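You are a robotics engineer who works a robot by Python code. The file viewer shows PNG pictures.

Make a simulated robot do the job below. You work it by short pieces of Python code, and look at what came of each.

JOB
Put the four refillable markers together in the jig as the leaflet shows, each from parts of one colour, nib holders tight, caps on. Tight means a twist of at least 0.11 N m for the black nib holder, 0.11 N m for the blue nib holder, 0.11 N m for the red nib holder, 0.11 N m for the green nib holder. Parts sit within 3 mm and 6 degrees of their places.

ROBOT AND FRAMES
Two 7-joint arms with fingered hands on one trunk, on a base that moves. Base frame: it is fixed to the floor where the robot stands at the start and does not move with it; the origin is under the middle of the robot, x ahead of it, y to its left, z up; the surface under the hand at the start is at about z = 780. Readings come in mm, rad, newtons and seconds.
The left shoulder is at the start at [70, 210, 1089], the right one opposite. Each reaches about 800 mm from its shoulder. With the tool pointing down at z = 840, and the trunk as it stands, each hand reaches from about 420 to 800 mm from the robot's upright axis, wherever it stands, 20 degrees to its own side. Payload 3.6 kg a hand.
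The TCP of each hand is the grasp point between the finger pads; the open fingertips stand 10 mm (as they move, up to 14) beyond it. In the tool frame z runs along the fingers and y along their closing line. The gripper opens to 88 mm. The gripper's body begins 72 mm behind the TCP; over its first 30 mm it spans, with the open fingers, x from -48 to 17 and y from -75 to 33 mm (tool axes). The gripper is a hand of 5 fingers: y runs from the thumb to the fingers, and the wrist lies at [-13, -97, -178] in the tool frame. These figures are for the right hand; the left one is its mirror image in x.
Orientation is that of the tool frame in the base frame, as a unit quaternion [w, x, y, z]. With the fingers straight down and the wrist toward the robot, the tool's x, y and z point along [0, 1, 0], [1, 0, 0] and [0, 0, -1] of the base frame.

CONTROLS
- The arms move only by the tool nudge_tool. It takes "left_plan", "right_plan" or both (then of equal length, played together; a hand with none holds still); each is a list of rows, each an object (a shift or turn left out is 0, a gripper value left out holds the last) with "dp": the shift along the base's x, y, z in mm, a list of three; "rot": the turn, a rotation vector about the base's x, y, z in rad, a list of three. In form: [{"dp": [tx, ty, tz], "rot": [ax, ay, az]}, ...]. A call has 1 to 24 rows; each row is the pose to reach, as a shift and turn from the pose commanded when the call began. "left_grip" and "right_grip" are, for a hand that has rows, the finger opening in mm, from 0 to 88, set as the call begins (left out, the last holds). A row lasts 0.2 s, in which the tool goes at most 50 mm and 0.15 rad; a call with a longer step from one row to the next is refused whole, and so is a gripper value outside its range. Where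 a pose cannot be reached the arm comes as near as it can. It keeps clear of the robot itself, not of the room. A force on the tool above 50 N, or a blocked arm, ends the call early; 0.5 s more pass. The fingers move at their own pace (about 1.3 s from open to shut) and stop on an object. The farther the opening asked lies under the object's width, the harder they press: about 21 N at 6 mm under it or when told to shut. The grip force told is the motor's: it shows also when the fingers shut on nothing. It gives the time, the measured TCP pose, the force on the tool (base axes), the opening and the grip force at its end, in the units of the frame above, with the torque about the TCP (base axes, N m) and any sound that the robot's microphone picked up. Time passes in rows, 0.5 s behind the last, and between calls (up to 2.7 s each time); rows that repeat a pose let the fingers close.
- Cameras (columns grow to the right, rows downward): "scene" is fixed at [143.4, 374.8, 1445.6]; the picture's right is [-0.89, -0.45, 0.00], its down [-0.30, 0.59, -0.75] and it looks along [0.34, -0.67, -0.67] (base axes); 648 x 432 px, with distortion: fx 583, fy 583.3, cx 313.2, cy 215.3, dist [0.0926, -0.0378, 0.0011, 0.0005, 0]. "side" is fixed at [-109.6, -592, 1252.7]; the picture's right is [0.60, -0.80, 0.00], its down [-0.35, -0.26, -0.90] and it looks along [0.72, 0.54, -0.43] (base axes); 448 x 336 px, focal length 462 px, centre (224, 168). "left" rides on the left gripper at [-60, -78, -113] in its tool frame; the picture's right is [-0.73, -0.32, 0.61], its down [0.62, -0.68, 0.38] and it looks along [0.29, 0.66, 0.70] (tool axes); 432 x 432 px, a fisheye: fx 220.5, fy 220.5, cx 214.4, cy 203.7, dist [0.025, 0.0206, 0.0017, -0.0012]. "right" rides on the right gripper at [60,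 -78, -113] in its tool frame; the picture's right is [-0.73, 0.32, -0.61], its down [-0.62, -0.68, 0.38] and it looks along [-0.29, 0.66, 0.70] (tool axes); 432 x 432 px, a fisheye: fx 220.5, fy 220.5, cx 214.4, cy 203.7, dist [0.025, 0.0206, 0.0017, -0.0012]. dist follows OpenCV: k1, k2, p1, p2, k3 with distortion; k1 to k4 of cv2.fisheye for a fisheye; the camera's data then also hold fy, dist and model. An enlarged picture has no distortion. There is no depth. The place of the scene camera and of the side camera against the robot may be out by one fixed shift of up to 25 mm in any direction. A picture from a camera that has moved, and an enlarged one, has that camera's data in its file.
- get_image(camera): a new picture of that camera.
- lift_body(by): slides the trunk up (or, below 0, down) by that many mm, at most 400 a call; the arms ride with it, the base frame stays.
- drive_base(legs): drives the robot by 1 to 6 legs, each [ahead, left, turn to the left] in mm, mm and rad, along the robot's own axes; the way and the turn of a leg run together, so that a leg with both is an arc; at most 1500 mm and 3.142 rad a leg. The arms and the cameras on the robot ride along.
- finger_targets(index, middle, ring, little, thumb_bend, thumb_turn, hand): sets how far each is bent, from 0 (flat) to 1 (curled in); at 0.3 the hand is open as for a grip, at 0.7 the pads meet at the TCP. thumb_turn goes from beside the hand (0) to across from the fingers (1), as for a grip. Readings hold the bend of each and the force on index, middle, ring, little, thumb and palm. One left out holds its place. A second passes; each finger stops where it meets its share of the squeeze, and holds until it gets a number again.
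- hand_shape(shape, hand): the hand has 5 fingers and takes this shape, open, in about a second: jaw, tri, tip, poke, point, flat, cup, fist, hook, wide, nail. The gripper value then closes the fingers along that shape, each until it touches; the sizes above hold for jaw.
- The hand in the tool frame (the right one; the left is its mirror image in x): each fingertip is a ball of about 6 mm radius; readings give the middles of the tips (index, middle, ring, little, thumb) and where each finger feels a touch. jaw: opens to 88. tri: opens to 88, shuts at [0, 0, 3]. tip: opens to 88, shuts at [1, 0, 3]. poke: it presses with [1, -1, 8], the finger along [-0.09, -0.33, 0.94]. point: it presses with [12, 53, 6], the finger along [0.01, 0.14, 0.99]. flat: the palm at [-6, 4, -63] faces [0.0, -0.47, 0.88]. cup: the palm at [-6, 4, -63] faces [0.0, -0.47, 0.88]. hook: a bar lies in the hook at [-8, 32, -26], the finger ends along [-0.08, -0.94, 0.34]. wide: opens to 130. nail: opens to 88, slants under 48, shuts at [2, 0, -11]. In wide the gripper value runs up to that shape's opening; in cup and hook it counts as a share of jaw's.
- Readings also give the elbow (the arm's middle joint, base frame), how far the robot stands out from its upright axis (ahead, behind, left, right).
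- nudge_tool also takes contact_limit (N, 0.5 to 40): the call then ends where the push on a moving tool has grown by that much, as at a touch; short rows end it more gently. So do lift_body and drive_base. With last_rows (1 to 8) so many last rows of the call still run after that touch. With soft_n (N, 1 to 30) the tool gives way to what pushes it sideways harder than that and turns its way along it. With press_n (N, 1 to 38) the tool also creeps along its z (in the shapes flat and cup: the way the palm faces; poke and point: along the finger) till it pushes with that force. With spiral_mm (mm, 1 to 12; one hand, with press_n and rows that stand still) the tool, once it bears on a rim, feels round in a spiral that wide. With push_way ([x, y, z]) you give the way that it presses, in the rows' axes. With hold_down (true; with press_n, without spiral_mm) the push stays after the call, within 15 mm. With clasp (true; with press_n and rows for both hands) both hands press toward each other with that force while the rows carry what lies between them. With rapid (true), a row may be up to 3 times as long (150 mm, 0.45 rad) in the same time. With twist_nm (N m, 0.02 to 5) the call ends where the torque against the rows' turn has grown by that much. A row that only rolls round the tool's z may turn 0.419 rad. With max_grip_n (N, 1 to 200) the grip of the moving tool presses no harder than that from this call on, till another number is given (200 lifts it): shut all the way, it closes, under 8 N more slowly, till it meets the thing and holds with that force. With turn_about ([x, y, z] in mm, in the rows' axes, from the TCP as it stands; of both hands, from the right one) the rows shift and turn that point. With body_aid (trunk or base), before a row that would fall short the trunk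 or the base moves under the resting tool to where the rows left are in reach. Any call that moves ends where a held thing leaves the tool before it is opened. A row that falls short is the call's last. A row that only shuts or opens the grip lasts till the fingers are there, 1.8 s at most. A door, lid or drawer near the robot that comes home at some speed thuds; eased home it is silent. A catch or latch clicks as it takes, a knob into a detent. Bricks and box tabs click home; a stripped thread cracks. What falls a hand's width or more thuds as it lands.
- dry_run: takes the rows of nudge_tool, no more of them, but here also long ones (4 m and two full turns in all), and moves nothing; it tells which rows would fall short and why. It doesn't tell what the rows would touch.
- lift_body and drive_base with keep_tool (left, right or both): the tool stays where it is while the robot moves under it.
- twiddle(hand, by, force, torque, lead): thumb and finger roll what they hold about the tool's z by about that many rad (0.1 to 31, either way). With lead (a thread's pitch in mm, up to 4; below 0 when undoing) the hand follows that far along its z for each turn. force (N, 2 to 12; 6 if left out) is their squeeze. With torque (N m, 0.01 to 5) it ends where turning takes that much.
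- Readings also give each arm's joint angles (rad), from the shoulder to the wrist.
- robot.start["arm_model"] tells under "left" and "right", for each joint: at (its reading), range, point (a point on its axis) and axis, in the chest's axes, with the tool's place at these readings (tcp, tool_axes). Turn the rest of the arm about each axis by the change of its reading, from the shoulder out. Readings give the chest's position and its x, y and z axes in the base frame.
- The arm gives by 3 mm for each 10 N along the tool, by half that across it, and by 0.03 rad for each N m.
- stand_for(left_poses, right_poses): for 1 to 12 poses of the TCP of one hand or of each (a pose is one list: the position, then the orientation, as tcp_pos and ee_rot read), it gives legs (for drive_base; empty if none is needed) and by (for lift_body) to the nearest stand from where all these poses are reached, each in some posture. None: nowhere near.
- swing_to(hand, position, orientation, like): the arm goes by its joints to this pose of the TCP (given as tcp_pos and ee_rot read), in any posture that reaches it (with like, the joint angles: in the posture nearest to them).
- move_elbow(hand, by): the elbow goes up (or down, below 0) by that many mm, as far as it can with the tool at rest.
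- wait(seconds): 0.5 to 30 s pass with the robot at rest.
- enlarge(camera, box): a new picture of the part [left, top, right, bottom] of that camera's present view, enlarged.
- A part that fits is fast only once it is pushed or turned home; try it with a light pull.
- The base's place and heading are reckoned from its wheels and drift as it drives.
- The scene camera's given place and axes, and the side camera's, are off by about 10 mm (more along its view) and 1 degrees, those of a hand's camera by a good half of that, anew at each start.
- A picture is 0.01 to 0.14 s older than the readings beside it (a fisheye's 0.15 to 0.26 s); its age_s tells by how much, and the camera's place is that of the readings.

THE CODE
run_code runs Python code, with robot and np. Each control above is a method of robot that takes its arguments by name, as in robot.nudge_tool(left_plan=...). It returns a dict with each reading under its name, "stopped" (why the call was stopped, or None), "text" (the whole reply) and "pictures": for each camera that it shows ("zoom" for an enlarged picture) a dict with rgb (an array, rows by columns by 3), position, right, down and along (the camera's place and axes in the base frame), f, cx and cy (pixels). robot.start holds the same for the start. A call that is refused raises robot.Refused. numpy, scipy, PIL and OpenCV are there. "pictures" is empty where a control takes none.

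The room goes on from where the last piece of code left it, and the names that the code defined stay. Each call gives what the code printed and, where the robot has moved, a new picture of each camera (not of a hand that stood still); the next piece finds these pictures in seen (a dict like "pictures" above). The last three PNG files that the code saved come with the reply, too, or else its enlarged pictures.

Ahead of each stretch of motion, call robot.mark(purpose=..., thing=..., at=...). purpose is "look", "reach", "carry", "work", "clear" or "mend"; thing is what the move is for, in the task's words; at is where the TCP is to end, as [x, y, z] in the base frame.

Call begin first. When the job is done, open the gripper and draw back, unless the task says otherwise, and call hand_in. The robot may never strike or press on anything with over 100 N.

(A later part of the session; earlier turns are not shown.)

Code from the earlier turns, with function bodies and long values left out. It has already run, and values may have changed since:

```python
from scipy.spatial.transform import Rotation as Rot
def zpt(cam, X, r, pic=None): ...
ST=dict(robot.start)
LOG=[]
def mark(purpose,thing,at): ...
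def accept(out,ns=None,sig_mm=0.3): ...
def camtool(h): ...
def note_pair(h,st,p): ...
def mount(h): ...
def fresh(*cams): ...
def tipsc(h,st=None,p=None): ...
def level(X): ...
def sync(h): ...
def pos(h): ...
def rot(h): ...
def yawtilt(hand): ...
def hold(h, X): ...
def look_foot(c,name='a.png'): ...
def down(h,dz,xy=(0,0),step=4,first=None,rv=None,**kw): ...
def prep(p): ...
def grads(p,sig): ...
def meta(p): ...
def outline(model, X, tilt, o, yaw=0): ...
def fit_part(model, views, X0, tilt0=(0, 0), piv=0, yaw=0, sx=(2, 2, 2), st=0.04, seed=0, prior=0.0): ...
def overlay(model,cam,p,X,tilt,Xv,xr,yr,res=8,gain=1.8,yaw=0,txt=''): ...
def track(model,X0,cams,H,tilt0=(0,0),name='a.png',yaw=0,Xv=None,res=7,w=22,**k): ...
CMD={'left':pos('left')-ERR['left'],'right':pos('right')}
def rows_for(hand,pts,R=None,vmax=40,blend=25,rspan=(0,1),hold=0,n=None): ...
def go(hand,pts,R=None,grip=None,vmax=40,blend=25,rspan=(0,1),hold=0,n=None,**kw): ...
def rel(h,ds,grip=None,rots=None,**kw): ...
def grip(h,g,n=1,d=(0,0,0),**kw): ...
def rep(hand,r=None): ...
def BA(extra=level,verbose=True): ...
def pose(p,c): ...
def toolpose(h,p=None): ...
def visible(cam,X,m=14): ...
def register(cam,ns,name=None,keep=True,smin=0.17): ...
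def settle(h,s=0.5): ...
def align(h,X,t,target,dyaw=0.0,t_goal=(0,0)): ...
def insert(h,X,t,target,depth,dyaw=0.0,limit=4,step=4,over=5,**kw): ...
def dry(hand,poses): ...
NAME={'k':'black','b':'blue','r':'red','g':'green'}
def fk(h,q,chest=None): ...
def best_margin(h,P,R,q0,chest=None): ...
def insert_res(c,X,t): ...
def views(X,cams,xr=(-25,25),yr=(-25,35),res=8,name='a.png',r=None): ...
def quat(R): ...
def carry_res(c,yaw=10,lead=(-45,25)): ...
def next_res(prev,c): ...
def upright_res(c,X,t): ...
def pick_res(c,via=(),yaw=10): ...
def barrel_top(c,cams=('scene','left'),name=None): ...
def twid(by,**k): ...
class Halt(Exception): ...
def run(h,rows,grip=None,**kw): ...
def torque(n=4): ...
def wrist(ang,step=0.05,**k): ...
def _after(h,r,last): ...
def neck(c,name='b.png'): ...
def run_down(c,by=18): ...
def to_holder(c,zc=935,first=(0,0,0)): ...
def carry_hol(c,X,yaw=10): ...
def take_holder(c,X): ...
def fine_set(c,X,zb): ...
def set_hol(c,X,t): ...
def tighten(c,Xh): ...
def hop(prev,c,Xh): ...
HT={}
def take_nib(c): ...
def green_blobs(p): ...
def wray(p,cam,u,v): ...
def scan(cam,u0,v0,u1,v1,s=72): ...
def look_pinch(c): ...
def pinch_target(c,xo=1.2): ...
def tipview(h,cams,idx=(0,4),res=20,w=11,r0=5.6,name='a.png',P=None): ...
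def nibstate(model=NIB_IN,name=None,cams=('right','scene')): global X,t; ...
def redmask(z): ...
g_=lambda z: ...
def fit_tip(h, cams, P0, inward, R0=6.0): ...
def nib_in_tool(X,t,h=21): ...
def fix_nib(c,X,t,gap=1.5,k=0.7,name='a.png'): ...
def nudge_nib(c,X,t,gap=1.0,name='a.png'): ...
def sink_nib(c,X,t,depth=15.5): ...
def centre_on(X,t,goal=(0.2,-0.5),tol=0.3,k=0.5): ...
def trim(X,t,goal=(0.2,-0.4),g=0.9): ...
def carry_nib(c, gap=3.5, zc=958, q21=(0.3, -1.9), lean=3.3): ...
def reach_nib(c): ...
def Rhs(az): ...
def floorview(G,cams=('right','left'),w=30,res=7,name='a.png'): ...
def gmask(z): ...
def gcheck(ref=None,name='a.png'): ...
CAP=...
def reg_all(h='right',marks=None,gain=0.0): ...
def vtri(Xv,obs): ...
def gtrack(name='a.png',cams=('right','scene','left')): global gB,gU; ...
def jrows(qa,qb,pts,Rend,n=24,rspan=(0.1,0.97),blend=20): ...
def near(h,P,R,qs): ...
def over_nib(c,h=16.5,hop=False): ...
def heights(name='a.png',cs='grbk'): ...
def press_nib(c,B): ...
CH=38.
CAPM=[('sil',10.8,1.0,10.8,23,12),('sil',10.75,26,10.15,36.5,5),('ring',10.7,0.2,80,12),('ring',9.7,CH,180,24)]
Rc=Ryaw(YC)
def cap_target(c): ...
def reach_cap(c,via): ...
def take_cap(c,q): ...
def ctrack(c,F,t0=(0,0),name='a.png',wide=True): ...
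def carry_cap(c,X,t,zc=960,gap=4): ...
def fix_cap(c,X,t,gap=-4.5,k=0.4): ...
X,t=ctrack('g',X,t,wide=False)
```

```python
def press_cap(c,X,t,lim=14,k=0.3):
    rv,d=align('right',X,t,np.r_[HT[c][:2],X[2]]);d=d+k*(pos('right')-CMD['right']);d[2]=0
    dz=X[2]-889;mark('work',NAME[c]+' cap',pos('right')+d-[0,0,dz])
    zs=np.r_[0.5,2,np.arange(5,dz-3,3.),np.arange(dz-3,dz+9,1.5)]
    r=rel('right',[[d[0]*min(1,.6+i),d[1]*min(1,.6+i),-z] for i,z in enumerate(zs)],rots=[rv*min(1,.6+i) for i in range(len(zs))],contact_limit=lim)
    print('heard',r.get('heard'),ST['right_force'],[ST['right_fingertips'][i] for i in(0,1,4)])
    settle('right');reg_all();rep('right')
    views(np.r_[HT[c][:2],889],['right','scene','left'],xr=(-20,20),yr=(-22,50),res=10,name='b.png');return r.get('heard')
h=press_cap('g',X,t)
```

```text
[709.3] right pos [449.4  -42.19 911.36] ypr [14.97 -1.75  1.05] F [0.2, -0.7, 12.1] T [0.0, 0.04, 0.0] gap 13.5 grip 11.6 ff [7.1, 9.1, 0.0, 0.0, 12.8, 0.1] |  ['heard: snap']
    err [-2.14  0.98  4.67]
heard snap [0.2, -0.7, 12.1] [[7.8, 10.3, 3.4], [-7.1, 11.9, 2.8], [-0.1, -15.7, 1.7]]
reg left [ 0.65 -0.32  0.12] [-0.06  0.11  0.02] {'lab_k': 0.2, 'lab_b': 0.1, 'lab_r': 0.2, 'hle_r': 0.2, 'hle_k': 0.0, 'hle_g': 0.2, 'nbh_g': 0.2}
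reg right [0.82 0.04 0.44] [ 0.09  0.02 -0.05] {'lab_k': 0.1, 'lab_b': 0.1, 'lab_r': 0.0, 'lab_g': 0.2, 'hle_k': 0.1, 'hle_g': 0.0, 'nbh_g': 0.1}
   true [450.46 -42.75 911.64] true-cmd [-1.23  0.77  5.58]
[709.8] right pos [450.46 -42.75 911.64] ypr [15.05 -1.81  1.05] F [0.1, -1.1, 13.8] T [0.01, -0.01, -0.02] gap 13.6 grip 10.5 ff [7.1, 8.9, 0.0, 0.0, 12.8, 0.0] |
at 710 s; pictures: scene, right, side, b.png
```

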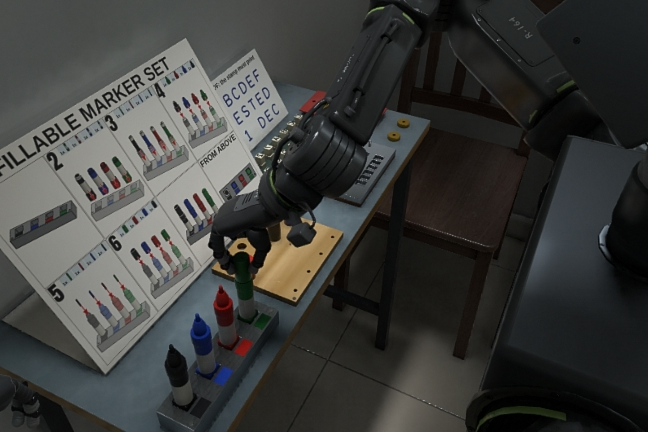

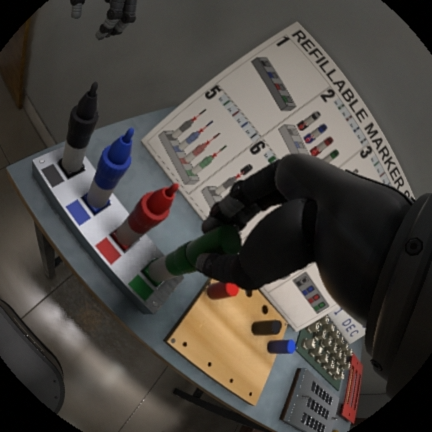

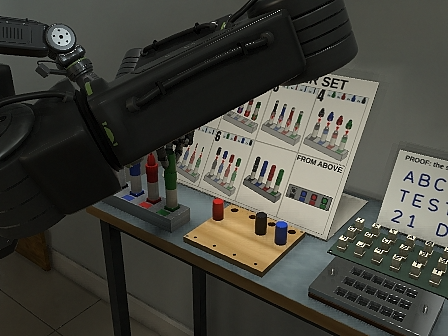

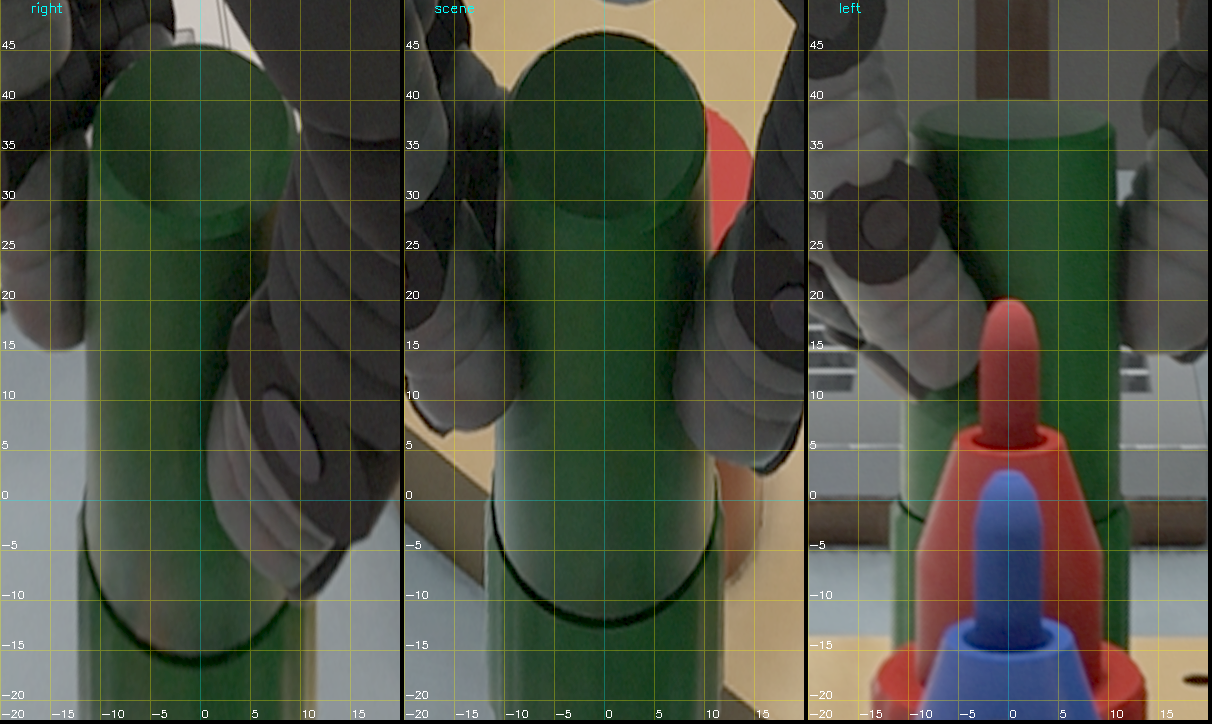

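```python
def pull_check(c):
    mark('work',NAME[c]+' cap',pos('right')+[0,0,4.5]);dz=pos('right')[2]+4.5-CMD['right'][2];print(dz)
    rel('right',[[0,0,dz*f] for f in(.4,.75,1)]);settle('right');reg_all()
    views(np.r_[HT[c][:2],889],['right','scene','left'],xr=(-20,20),yr=(-22,50),res=10,name='b.png')
pull_check('g')
```

```text
10.083512133284444
[711.0] right pos [449.67 -42.8  916.15] ypr [14.97 -1.58  0.93] F [0.2, -0.3, 0.0] T [0.0, -0.01, -0.01] gap 13.3 grip 11.4 ff [6.4, 6.8, 0.1, 0.1, 10.6, 0.0] |  
    err [-2.3   1.27  0.18]
reg left [ 0.63 -0.08 -0.5 ] [-0.11  0.09 -0.09] {'lab_k': 0.1, 'lab_b': 0.1, 'lab_r': 0.3, 'hle_r': 0.2, 'hle_k': 0.1, 'hle_g': 0.1, 'hle_b': 0.1, 'nbh_g': 0.0}
reg right [ 0.54  0.17 -0.4 ] [ 0.02 -0.   -0.04] {'lab_k': 0.1, 'lab_b': 0.0, 'lab_r': 0.1, 'lab_g': 0.2, 'hle_k': 0.0, 'hle_g': 0.0, 'nbh_g': 0.0}
   true [449.68 -43.39 916.69] true-cmd [-2.    0.13  0.55]
at 712 s; pictures: scene, right, side, b.png
```

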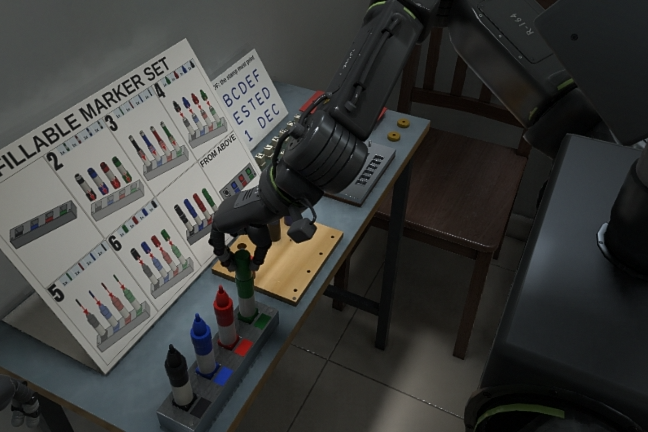

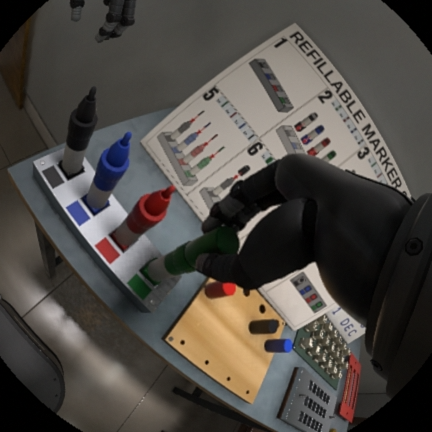

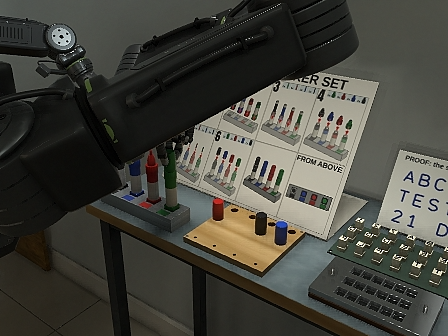

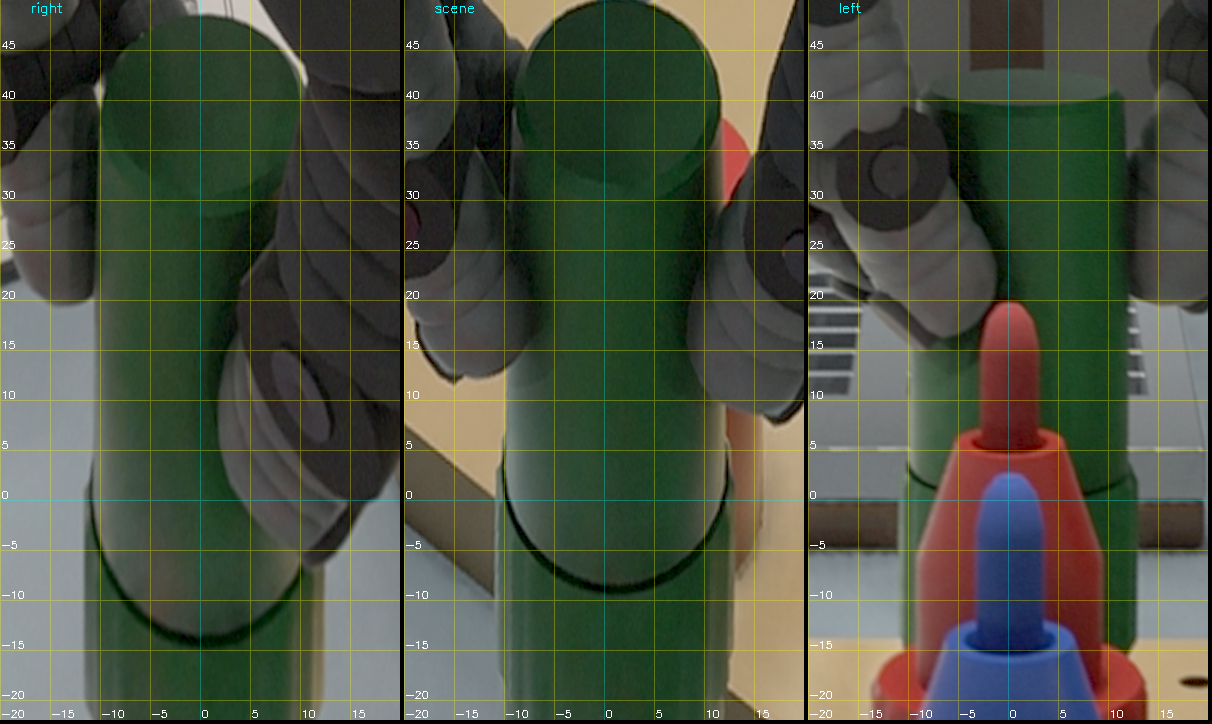

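```python
def set_and_leave(c):
    mark('clear',NAME[c]+' cap',pos('right')+[0,0,35])
    rel('right',[[0.5,0,-2],[0.5,0,-3.8],[0.5,0,-4.4]]);grip('right',38)
def next_cap(c):
    p0=CMD['right'].copy();T=cap_target(c)
    q=reach_cap(c,[np.array([p0[0],p0[1],958]),np.array([T[0]-10,min(-95,T[1]+40),958])])
    return take_cap(c,q)
def take_cap(c,q):
    if abs(q[0]+0.6)>1.8 or abs(q[1]+0.2)>2.2:
        d=cap_target(c)-pos('right');rel('right',[d*0.8])
    grip('right',0,max_grip_n=7);settle('right');reg_all(gain=0.3);rep('right')
    X,t=track(CAPM,np.r_[CAP[c][:2],792.9],['right','scene'],CH,piv=22,sx=(.6,.6,.3),st=0.02,name='b.png',w=22,res=9)
    print('centre in tool',hold('right',X+Rot.from_rotvec([*t,0]).apply([0,0,22])));return X,t
def cap_target(c): return np.r_[CAP[c][:2],818.]-Rc.apply([-0.6,-0.2,0])
set_and_leave('g')
X,t=next_cap('r')
views(np.r_[HT['g'][:2],860],['scene','left'],xr=(-25,25),yr=(-70,80),res=5,name='a.png')
```

```text
[712.3] right pos [449.5  -42.98 911.9 ] ypr [14.95 -1.5   0.97] F [-0.2, 0.1, 1.8] T [0.03, -0.01, -0.02] gap 13.3 grip 10.8 ff [6.6, 7.0, 0.0, 0.2, 10.7, 0.0] |  
    err [-2.49  0.34  1.11]
[714.1] right pos [450.62 -42.59 911.53] ypr [14.92 -1.42  1.03] F [-0.1, -0.2, 0.3] T [-0.02, -0.02, -0.03] gap 36.7 grip 0.1 ff [0.0, 0.0, 0.1, 0.1, 0.1, 0.0] |  
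    err [-1.68  0.98 -0.33]
    tips [[7.5, 24.8, 3.2], [-6.6, 25.0, 2.7], [-21.3, -6.0, -47.3], [-29.9, -6.7, -53.6], [-0.7, -25.5, 3.4]]
[716.6] right pos [ 497.45 -120.17  816.9 ] ypr [15.05 -0.36  0.  ] F [0.4, 0.1, -0.4] T [-0.01, 0.01, 0.0] gap 36.7 grip 0.1 ff [0.0, 0.0, 0.0, 0.0, 0.0, 0.0] |  
    err [-0.25 -0.15 -1.8 ]
reg left [ 0.65 -0.23 -0.42] [-0.11  0.08 -0.08] {'lab_k': 0.1, 'lab_b': 0.2, 'lab_r': 0.0, 'hle_r': 0.2, 'nbh_g': 0.1}
reg right [-0.08  0.31 -0.48] [ 0.02 -0.03 -0.08] {'lab_g': 0.1, 'hle_g': 0.1, 'nbh_g': 0.1}
   true [ 497.1  -120.14  817.21] true-cmd [-0.28 -0.35 -1.79]
cap in tool [-0.33  0.14  2.21] [[7.5, 24.8, 3.2], [-6.6, 25.0, 2.7], [-20.4, -6.2, -46.4], [-30.5, -6.8, -52.5], [-0.7, -25.5, 3.4]]
[718.6] right pos [ 497.57 -119.93  817.49] ypr [15.06 -0.43  0.02] F [-0.3, -0.1, 1.5] T [-0.02, 0.0, 0.01] gap 10.4 grip 5.2 ff [4.3, 1.6, 0.0, 0.0, 6.2, 0.0] |  
    err [-0.31  0.38 -0.57]
    tips [[7.5, 9.3, 4.2], [-7.7, 12.5, 4.7], [-21.8, -6.1, -47.8], [-30.9, -7.4, -53.1], [-1.0, -16.6, 3.3]]
reg left [ 0.54 -0.15 -0.34] [-0.12  0.1  -0.09] {'lab_k': 0.1, 'lab_b': 0.1, 'lab_r': 0.0, 'hle_r': 0.1, 'hle_k': 0.1, 'nbh_g': 0.1}
reg right [ 0.02  0.24 -0.4 ] [ 0.01 -0.01 -0.07] {'lab_g': 0.1, 'hle_g': 0.1, 'nbh_g': 0.1}
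   true [ 497.25 -120.17  817.36] true-cmd [-0.05 -0.28 -1.1 ]
[719.1] right pos [ 497.25 -120.17  817.36] ypr [15.11 -0.4  -0.02] F [-0.3, 0.4, 0.2] T [0.0, -0.03, -0.07] gap 10.5 grip 6.1 ff [3.8, 2.7, 0.1, 0.0, 6.6, 0.0] |  
base [ 495.63 -122.33  793.13] top [ 494.91 -121.11  831.11] tilt deg [-1.85 -1.08] score 0.29
centre in tool [-0.87 -2.36  2.23]
at 719 s; pictures: scene, right, side, b.png, a.png
```

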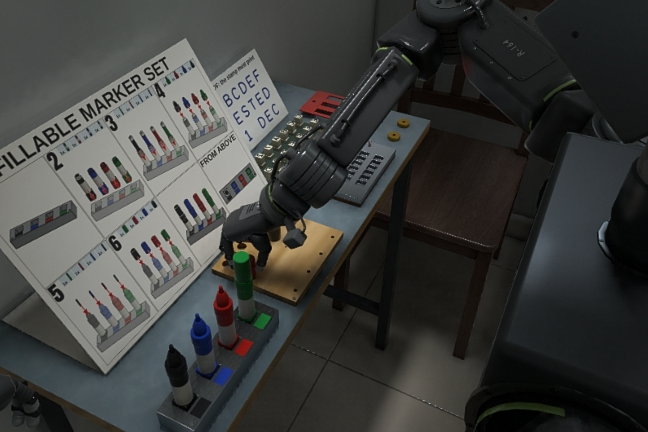

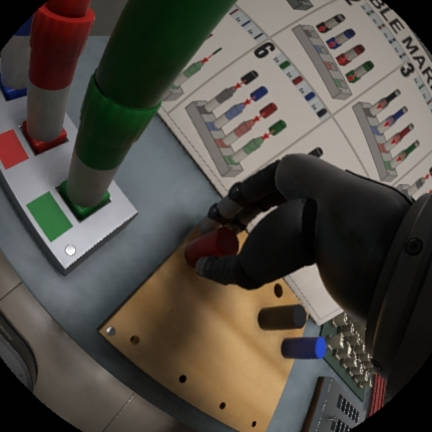

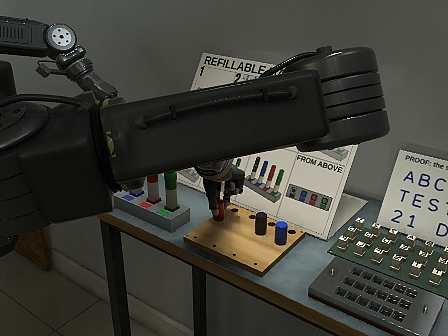

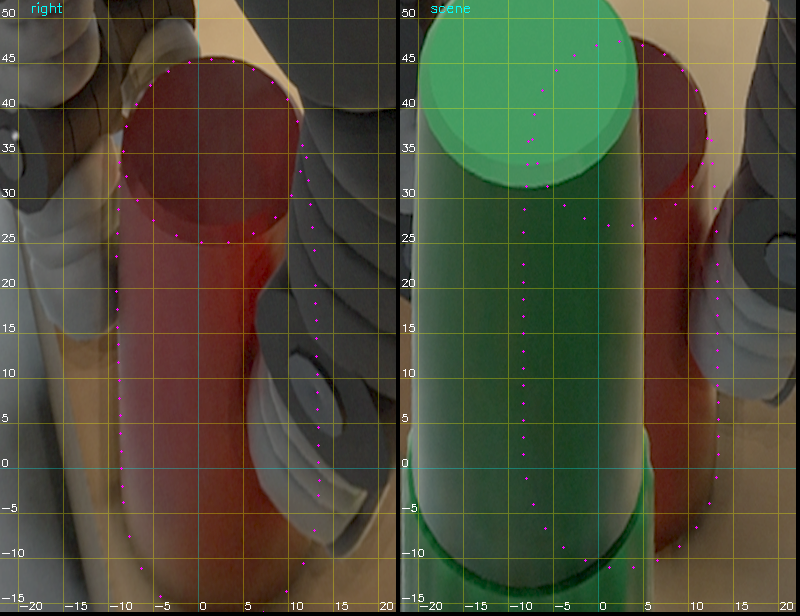

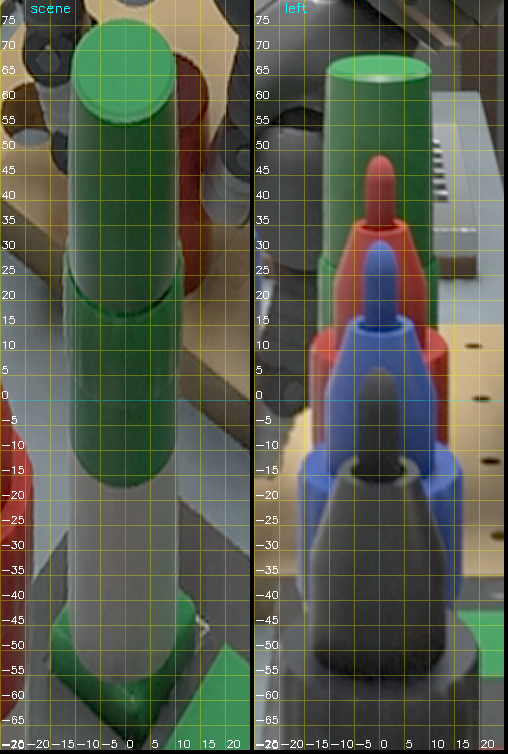

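```python
def carry_cap(c,X,t,zc=966,gap=2,bl=55):
    tgt=HT[c]+[0,0,gap];Xm=X+Rot.from_rotvec([*t,0]).apply([0,0,22])-[0,0,22]
    rv,d=align('right',Xm,np.zeros(2),tgt);T=pos('right')+d;p0=CMD['right'].copy();Tc=T+[1.0,-0.8,0]
    mark('carry',NAME[c]+' cap',T-[0,0,gap+20])
    go('right',[[p0[0],p0[1],zc],[Tc[0],Tc[1],zc],Tc],Rc,blend=[bl,14],vmax=40,grip=0,max_grip_n=11)
    settle('right');reg_all();rep('right')
    return ctrack(c,tgt+pos('right')-T)
X,t=carry_cap('r',X,t)
```

```text
[722.3] right pos [452.17   4.8  937.75] ypr [15.06  0.08 -0.23] F [-0.2, 0.3, -0.2] T [-0.01, 0.02, 0.01] gap 10.7 grip 10.6 ff [8.5, 5.3, 0.1, 0.0, 11.6, 0.0] |  
    err [-1.4   1.44  2.43]
reg left [ 0.6  -0.12 -0.55] [-0.12  0.09 -0.09] {'lab_k': 0.2, 'lab_b': 0.1, 'lab_r': 0.2, 'hle_r': 0.2, 'hle_k': 0.2, 'hle_g': 0.0, 'hle_b': 0.1, 'nbh_g': 0.1}
reg right [-0.23  0.69 -0.24] [ 0.02 -0.08 -0.06] {'lab_k': 0.1, 'lab_b': 0.1, 'lab_r': 0.0, 'lab_g': 0.2, 'hle_k': 0.1, 'hle_g': 0.1, 'hle_b': 0.1, 'nbh_g': 0.2}
   true [451.55   4.57 937.5 ] true-cmd [-1.48  0.52  2.26]
[722.8] right pos [451.55   4.57 937.5 ] ypr [15.13  0.15 -0.21] F [0.0, 0.2, -0.5] T [0.0, -0.02, 0.0] gap 10.8 grip 11.1 ff [8.6, 5.2, 0.0, 0.0, 11.6, 0.1] |  
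base [449.7    1.05 913.58] top [449.95   3.87 951.47] tilt deg [-4.25  0.39] score 0.44
base [449.76   0.95 913.65] top [449.95   3.94 951.53] tilt deg [-4.51  0.28] score 0.44
off [-0.24 -2.45  4.65]
at 723 s; pictures: scene, right, side, a.png
```

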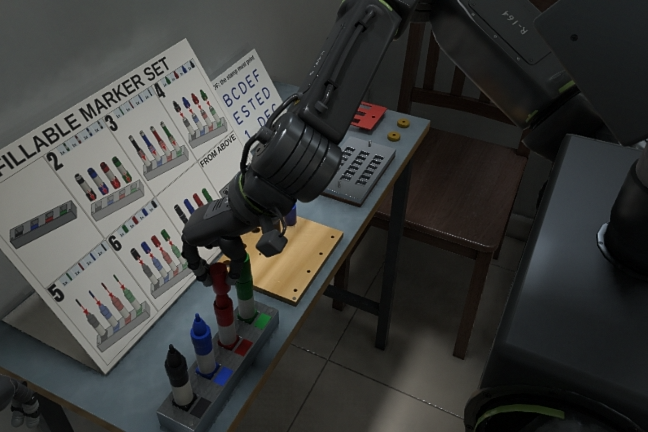

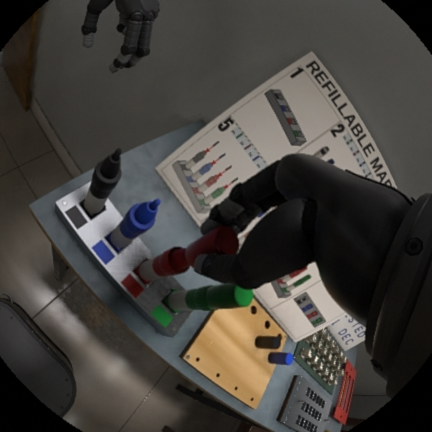

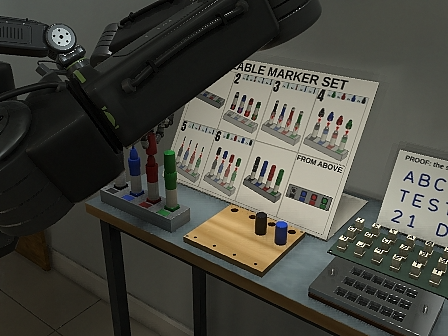

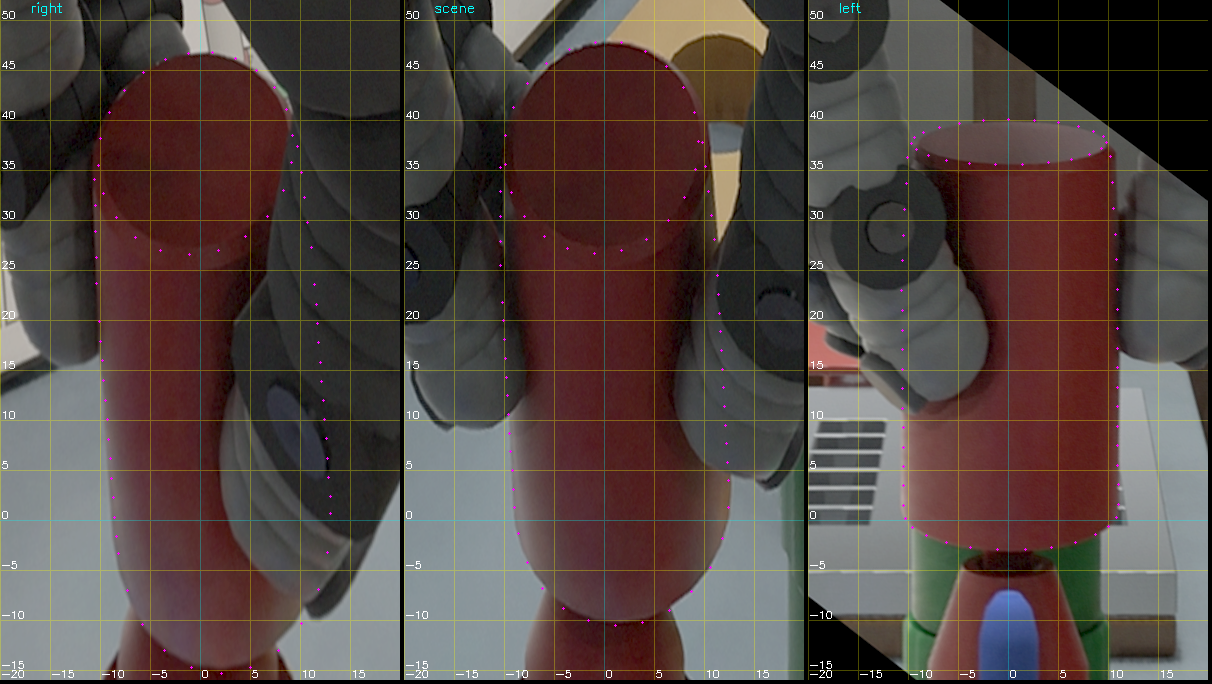

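```python
X,t=fix_cap('r',X,t,gap=-4.5,k=0.3)
if np.linalg.norm((X-HT['r'])[:2])<2 and np.degrees(np.linalg.norm(t))<3.5: h=press_cap('r',X,t)
```

```text
[723.9] right pos [450.55   5.45 928.3 ] ypr [15.07  0.1   4.45] F [0.0, 0.2, -0.2] T [-0.04, 0.0, -0.03] gap 10.2 grip 11.1 ff [6.5, 5.3, 0.0, 0.1, 11.2, 0.1] |  
    err [-1.83  0.6   1.11]
reg left [ 0.55 -0.18 -0.53] [-0.12  0.1  -0.1 ] {'lab_k': 0.2, 'lab_b': 0.1, 'lab_r': 0.2, 'hle_r': 0.2, 'hle_k': 0.1, 'hle_g': 0.1, 'hle_b': 0.2, 'nbh_g': 0.0}
reg right [0.49 0.06 0.41] [ 0.14 -0.01 -0.05] {'lab_k': 0.1, 'lab_b': 0.1, 'lab_r': 0.1, 'lab_g': 0.2, 'hle_k': 0.1, 'hle_g': 0.1, 'hle_b': 0.1, 'nbh_g': 0.2}
   true [451.51   5.38 928.61] true-cmd [-1.2   0.61  1.61]
base [450.4    3.67 904.17] top [450.29   2.93 942.16] tilt deg [ 1.13 -0.17] score 0.42
off [ 0.4   0.27 -4.83]
[727.8] right pos [451.4    6.61 913.05] ypr [15.1   0.19  3.31] F [-0.3, -0.5, 5.3] T [-0.01, 0.01, -0.04] gap 10.2 grip 11.4 ff [8.7, 6.7, 0.0, 0.1, 12.6, 0.0] | stopped in row 13 (right hand): the force on the tool changed by as much as was asked ['heard: snap']
    err [-0.67  1.04  0.  ]
heard snap [-0.3, -0.5, 5.3] [[7.4, 9.4, 4.1], [-8.7, 11.5, 2.9], [-1.3, -16.2, 3.9]]
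reg left [ 0.54 -0.27 -0.42] [-0.12  0.1  -0.1 ] {'lab_k': 0.2, 'lab_b': 0.1, 'lab_r': 0.2, 'hle_r': 0.1, 'hle_k': 0.1, 'hle_g': 0.0, 'hle_b': 0.1, 'nbh_g': 0.1}
reg right [0.62 0.68 0.64] [ 0.03 -0.02 -0.01] {'lab_k': 0.1, 'lab_b': 0.1, 'lab_r': 0.1, 'lab_g': 0.2, 'hle_k': 0.0, 'hle_g': 0.1, 'nbh_g': 0.1}
   true [451.53   5.42 912.72] true-cmd [-0.49  0.26  0.25]
[728.4] right pos [451.53   5.42 912.72] ypr [15.13  0.14  3.33] F [-0.1, 0.0, 4.2] T [0.02, -0.06, 0.04] gap 10.2 grip 11.0 ff [8.7, 6.7, 0.0, 0.0, 12.4, 0.0] |
at 728 s; pictures: scene, right, side, a.png, b.png
```

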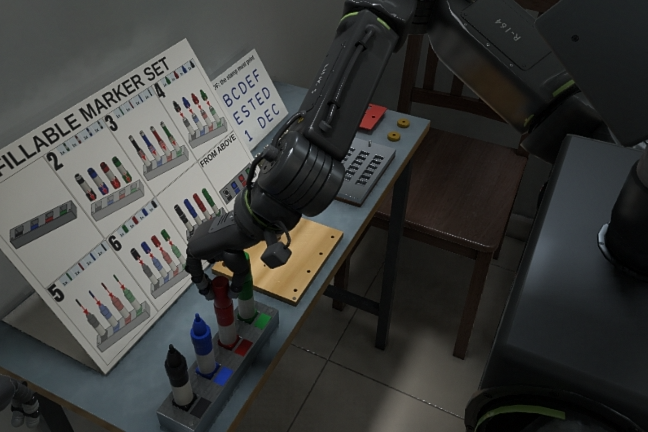

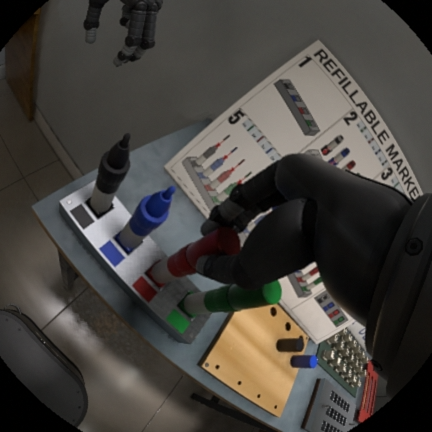

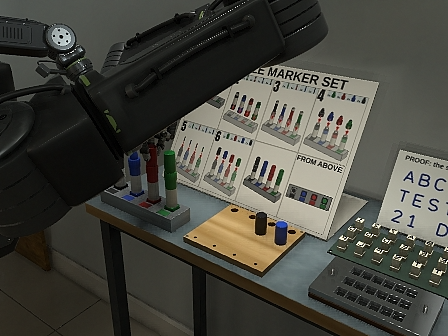

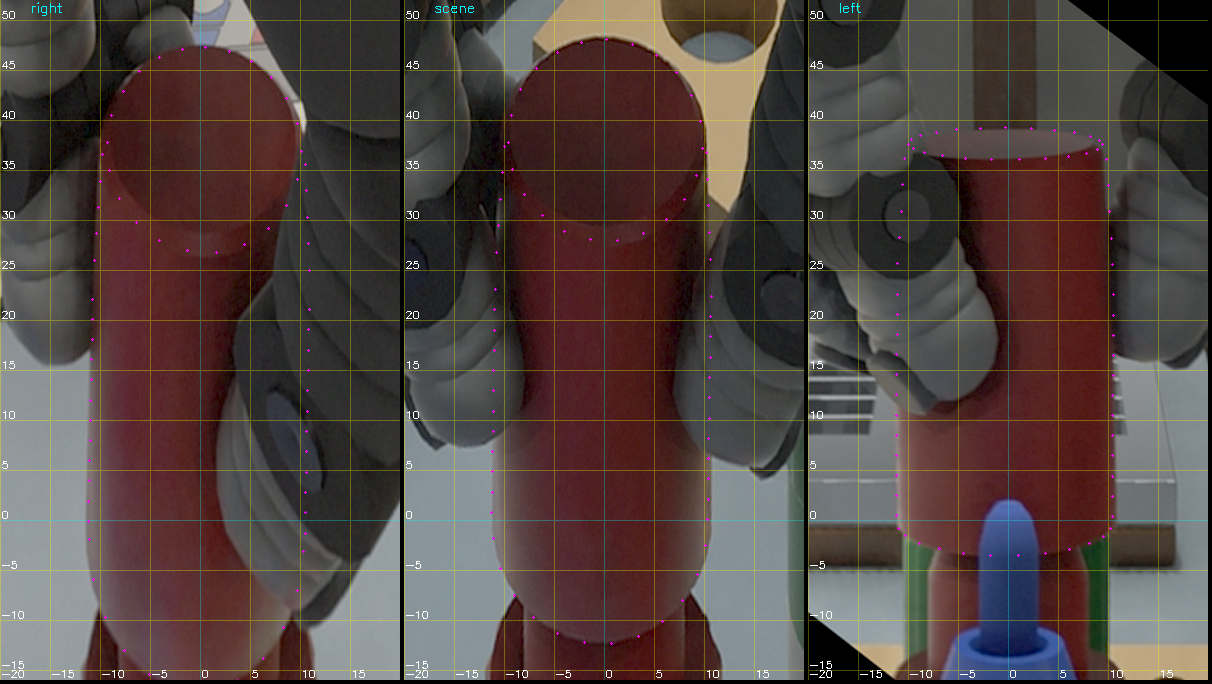

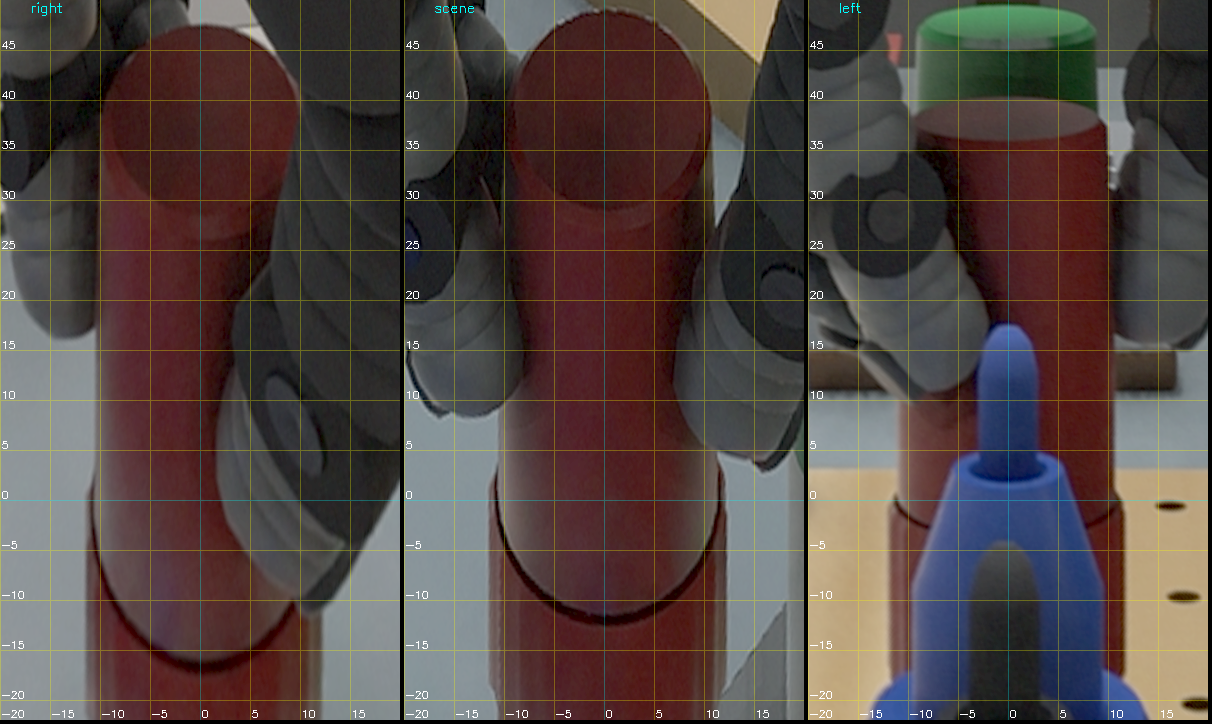

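```python
def pull_check(c):
    mark('work',NAME[c]+' cap',pos('right')+[0,0,4]);f=max(0,ST['right_force'][2]);dz=3.0+0.5*f;print(dz)
    rel('right',[[0,0,dz*f_] for f_ in(.5,1)]);settle('right');reg_all()
    views(np.r_[HT[c][:2],889],['right','scene','left'],xr=(-20,20),yr=(-22,50),res=8,name='c.png')
pull_check('r')
```

```text
5.1
[729.1] right pos [450.55   5.76 915.72] ypr [15.02  0.33  3.31] F [-0.4, 0.1, 0.5] T [0.02, -0.03, -0.01] gap 9.9 grip 10.4 ff [7.9, 6.4, 0.1, 0.0, 11.4, 0.0] |  
    err [-1.4   0.27 -1.72]
reg left [ 0.5  -0.13 -0.51] [-0.12  0.1  -0.1 ] {'lab_k': 0.1, 'lab_b': 0.1, 'lab_r': 0.2, 'hle_r': 0.2, 'hle_k': 0.2, 'hle_g': 0.1, 'hle_b': 0.2, 'nbh_g': 0.0}
reg right [ 1.42 -0.    0.11] [ 0.11  0.04 -0.11] {'lab_k': 0.1, 'lab_b': 0.1, 'lab_r': 0.0, 'lab_g': 0.2, 'hle_k': 0.1, 'hle_g': 0.1, 'nbh_g': 0.1}
   true [451.78   4.94 916.7 ] true-cmd [-0.24 -0.22 -0.88]
at 730 s; pictures: scene, right, side, c.png
```

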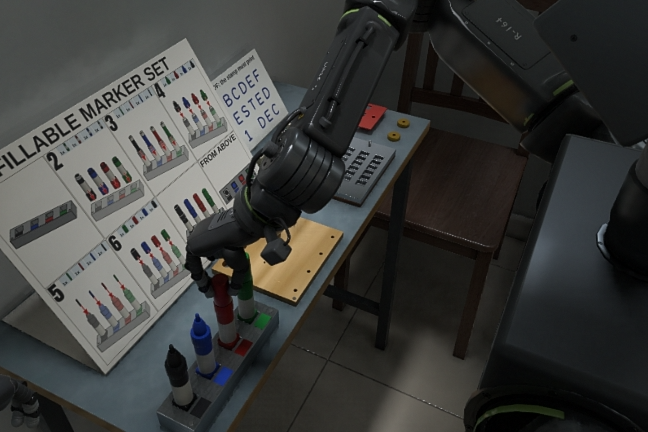

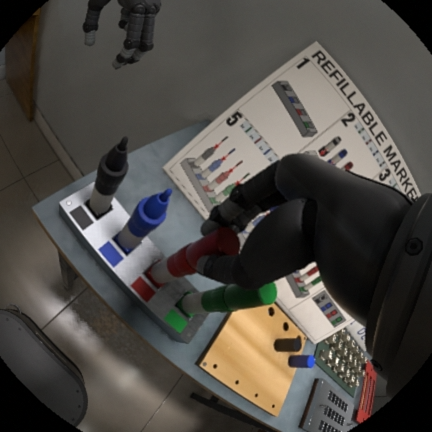

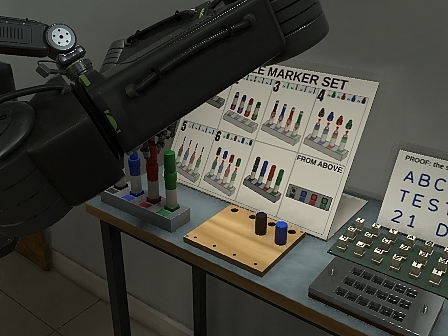

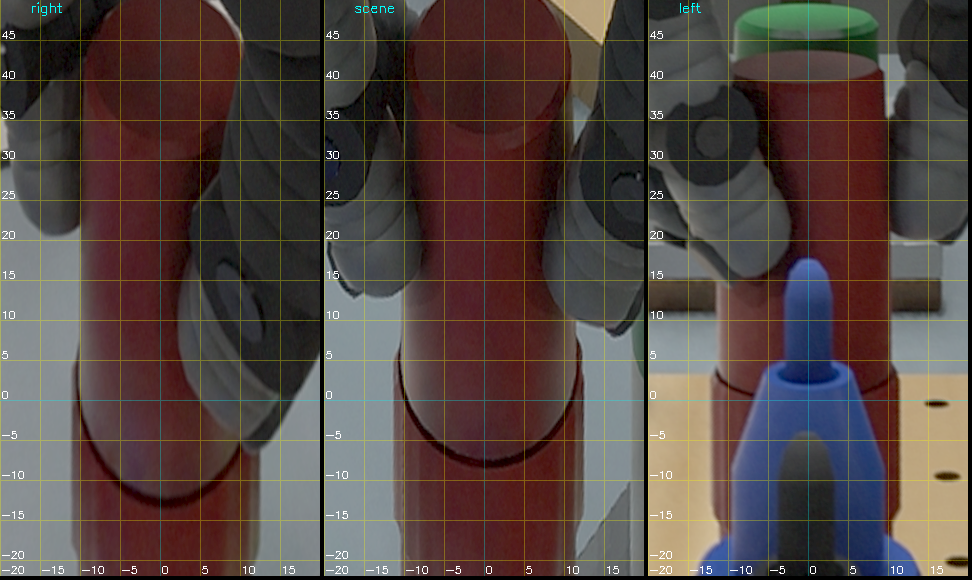

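```python
def set_and_leave(c):
    mark('clear',NAME[c]+' cap',pos('right')+[0,0,35])
    rel('right',[[0,0,-2],[0,0,-3.8],[0,0,-4.4]]);grip('right',38)
def next_cap(c):
    p0=CMD['right'].copy();T=cap_target(c)
    q=reach_cap(c,[np.array([p0[0],p0[1],958]),np.array([T[0]-15,-130,958])])
    return take_cap(c,q)
def carry_cap(c,X,t,zc=968,gap=2,bl=70,lean=-3.0):
    tgt=HT[c]+[0,0,gap];t0=np.radians([lean,0]);Xm=X+Rot.from_rotvec([*t,0]).apply([0,0,22])-Rot.from_rotvec([*t0,0]).apply([0,0,22])
    rv,d=align('right',Xm,t0,tgt);T=pos('right')+d;p0=CMD['right'].copy();Tc=T+[1.0,-0.8,-0.5]
    mark('carry',NAME[c]+' cap',T-[0,0,gap+20])
    go('right',[[p0[0],p0[1],zc],[Tc[0],Tc[1],zc],Tc],Rot.from_rotvec(rv)*rot('right'),blend=[bl,14],vmax=42,rspan=(0.2,0.85),grip=0,max_grip_n=11)
    settle('right');reg_all();rep('right')
    return ctrack(c,tgt+pos('right')-T)
set_and_leave('r')
X,t=next_cap('b')
if min(ST['right_finger forces'][i] for i in(0,1,4))>1: X,t=carry_cap('b',X,t)
```

```text
[730.8] right pos [449.86   6.15 911.88] ypr [15.12  0.21  3.37] F [0.5, 0.3, 3.6] T [0.01, 0.01, -0.03] gap 11.0 grip 11.0 ff [8.6, 6.4, 0.1, 0.0, 11.9, 0.1] |  
    err [-2.14  0.97 -1.29]
[732.7] right pos [451.18   5.13 911.68] ypr [15.05  0.23  3.32] F [0.6, -0.1, 0.0] T [0.0, 0.01, -0.02] gap 38.5 grip 0.0 ff [0.0, 0.0, 0.0, 0.0, 0.1, 0.1] |  
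    err [-1.18  0.26 -1.64]
    tips [[6.7, 25.4, 4.2], [-8.0, 25.6, 2.8], [-21.1, -6.1, -47.0], [-31.3, -6.1, -52.2], [0.0, -25.5, 2.0]]
[736.6] right pos [ 496.1  -256.81  815.15] ypr [14.89 -0.09  0.02] F [-0.3, -0.4, -0.1] T [0.01, -0.01, 0.0] gap 38.6 grip 0.1 ff [0.0, 0.1, 0.0, 0.0, 0.0, 0.0] |  
    err [-2.76 -0.53 -4.08]
reg left [-0.01 -0.54  0.14] [-0.14  0.04 -0.05] {'lab_k': 0.1, 'lab_b': 0.1, 'lab_r': 0.2, 'hle_r': 0.1, 'hle_k': 0.1, 'hle_g': 0.0, 'hle_b': 0.1, 'nbh_g': 0.2}
reg right [ 1.61 -0.08 -0.08] [ 0.07  0.05 -0.  ] {'hle_r': 0.1, 'hle_k': 0.0, 'nbh_g': 0.2}
   true [ 498.38 -257.81  815.8 ] true-cmd [-1.08 -0.73 -3.2 ]
cap in tool [-0.17  1.03  0.81] [[6.7, 25.4, 4.2], [-8.0, 25.6, 2.8], [-21.1, -6.1, -47.0], [-31.2, -7.6, -52.3], [0.0, -25.5, 2.0]]
[739.7] right pos [ 498.74 -255.11  817.09] ypr [15.01 -0.07 -0.07] F [-0.3, 0.6, -0.3] T [0.0, -0.03, 0.0] gap 15.6 grip 5.4 ff [2.4, 3.1, 0.0, 0.1, 5.3, 0.0] |  
    err [-0.91  1.49 -1.7 ]
    tips [[7.2, 11.6, 2.6], [-7.7, 11.9, 3.1], [-20.6, -5.7, -52.0], [-30.8, -6.5, -56.7], [0.2, -16.4, 2.8]]
reg left [ 0.05 -0.55  0.06] [-0.14  0.04 -0.06] {'lab_k': 0.1, 'lab_b': 0.1, 'lab_r': 0.1, 'hle_r': 0.1, 'hle_k': 0.1, 'hle_g': 0.0, 'hle_b': 0.0, 'nbh_g': 0.1}
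reg right [0.65 1.54 0.69] [-0.    0.04 -0.05] {'hle_r': 0.1, 'hle_k': 0.0, 'nbh_g': 0.2}
   true [ 498.37 -256.56  816.89] true-cmd [-0.76  0.74 -1.15]
[740.2] right pos [ 498.37 -256.56  816.89] ypr [15.04 -0.1  -0.13] F [0.0, -0.3, -0.1] T [-0.01, 0.0, -0.01] gap 15.5 grip 6.1 ff [2.4, 3.1, 0.1, 0.0, 5.2, 0.1] |  
base [ 496.52 -257.31  793.19] top [ 497.95 -257.06  831.17] tilt deg [-0.38  2.16] score 0.49
centre in tool [-0.31 -1.15  1.71]
[744.9] right pos [452.42  52.47 932.89] ypr [14.98 -0.03  2.91] F [-0.9, -0.2, 0.5] T [0.02, 0.01, -0.01] gap 14.5 grip 7.4 ff [3.7, 4.3, 0.0, 0.0, 7.2, 0.0] |  
    err [-0.01  1.97 -1.56]
reg left [ 0.21 -0.99  0.17] [-0.16  0.07 -0.08] {'lab_k': 0.1, 'lab_b': 0.1, 'lab_r': 0.2, 'hle_r': 0.2, 'hle_k': 0.1, 'hle_g': 0.0, 'hle_b': 0.1, 'nbh_g': 0.3}
reg right [-0.02  0.06 -0.48] [ 0.   -0.01 -0.  ] {'lab_k': 0.2, 'lab_b': 0.0, 'lab_r': 0.0, 'lab_g': 0.2, 'hle_r': 0.2, 'hle_g': 0.1, 'hle_b': 0.1, 'nbh_g': 0.2}
   true [452.04  52.38 933.28] true-cmd [ 0.02  1.41 -0.87]
[745.4] right pos [452.04  52.38 933.28] ypr [14.98 -0.03  2.91] F [0.4, 0.5, -0.2] T [-0.01, 0.02, 0.01] gap 14.5 grip 7.7 ff [3.5, 4.3, 0.1, 0.0, 7.2, 0.0] |  
base [449.72  53.29 911.26] top [450.5   52.03 949.23] tilt deg [1.9  1.17] score 0.47
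base [449.57  53.19 911.34] top [450.59  52.07 949.31] tilt deg [1.7  1.54] score 0.46
off [-0.42  1.94  2.43]
at 745 s; pictures: scene, right, side, b.png, a.png
```

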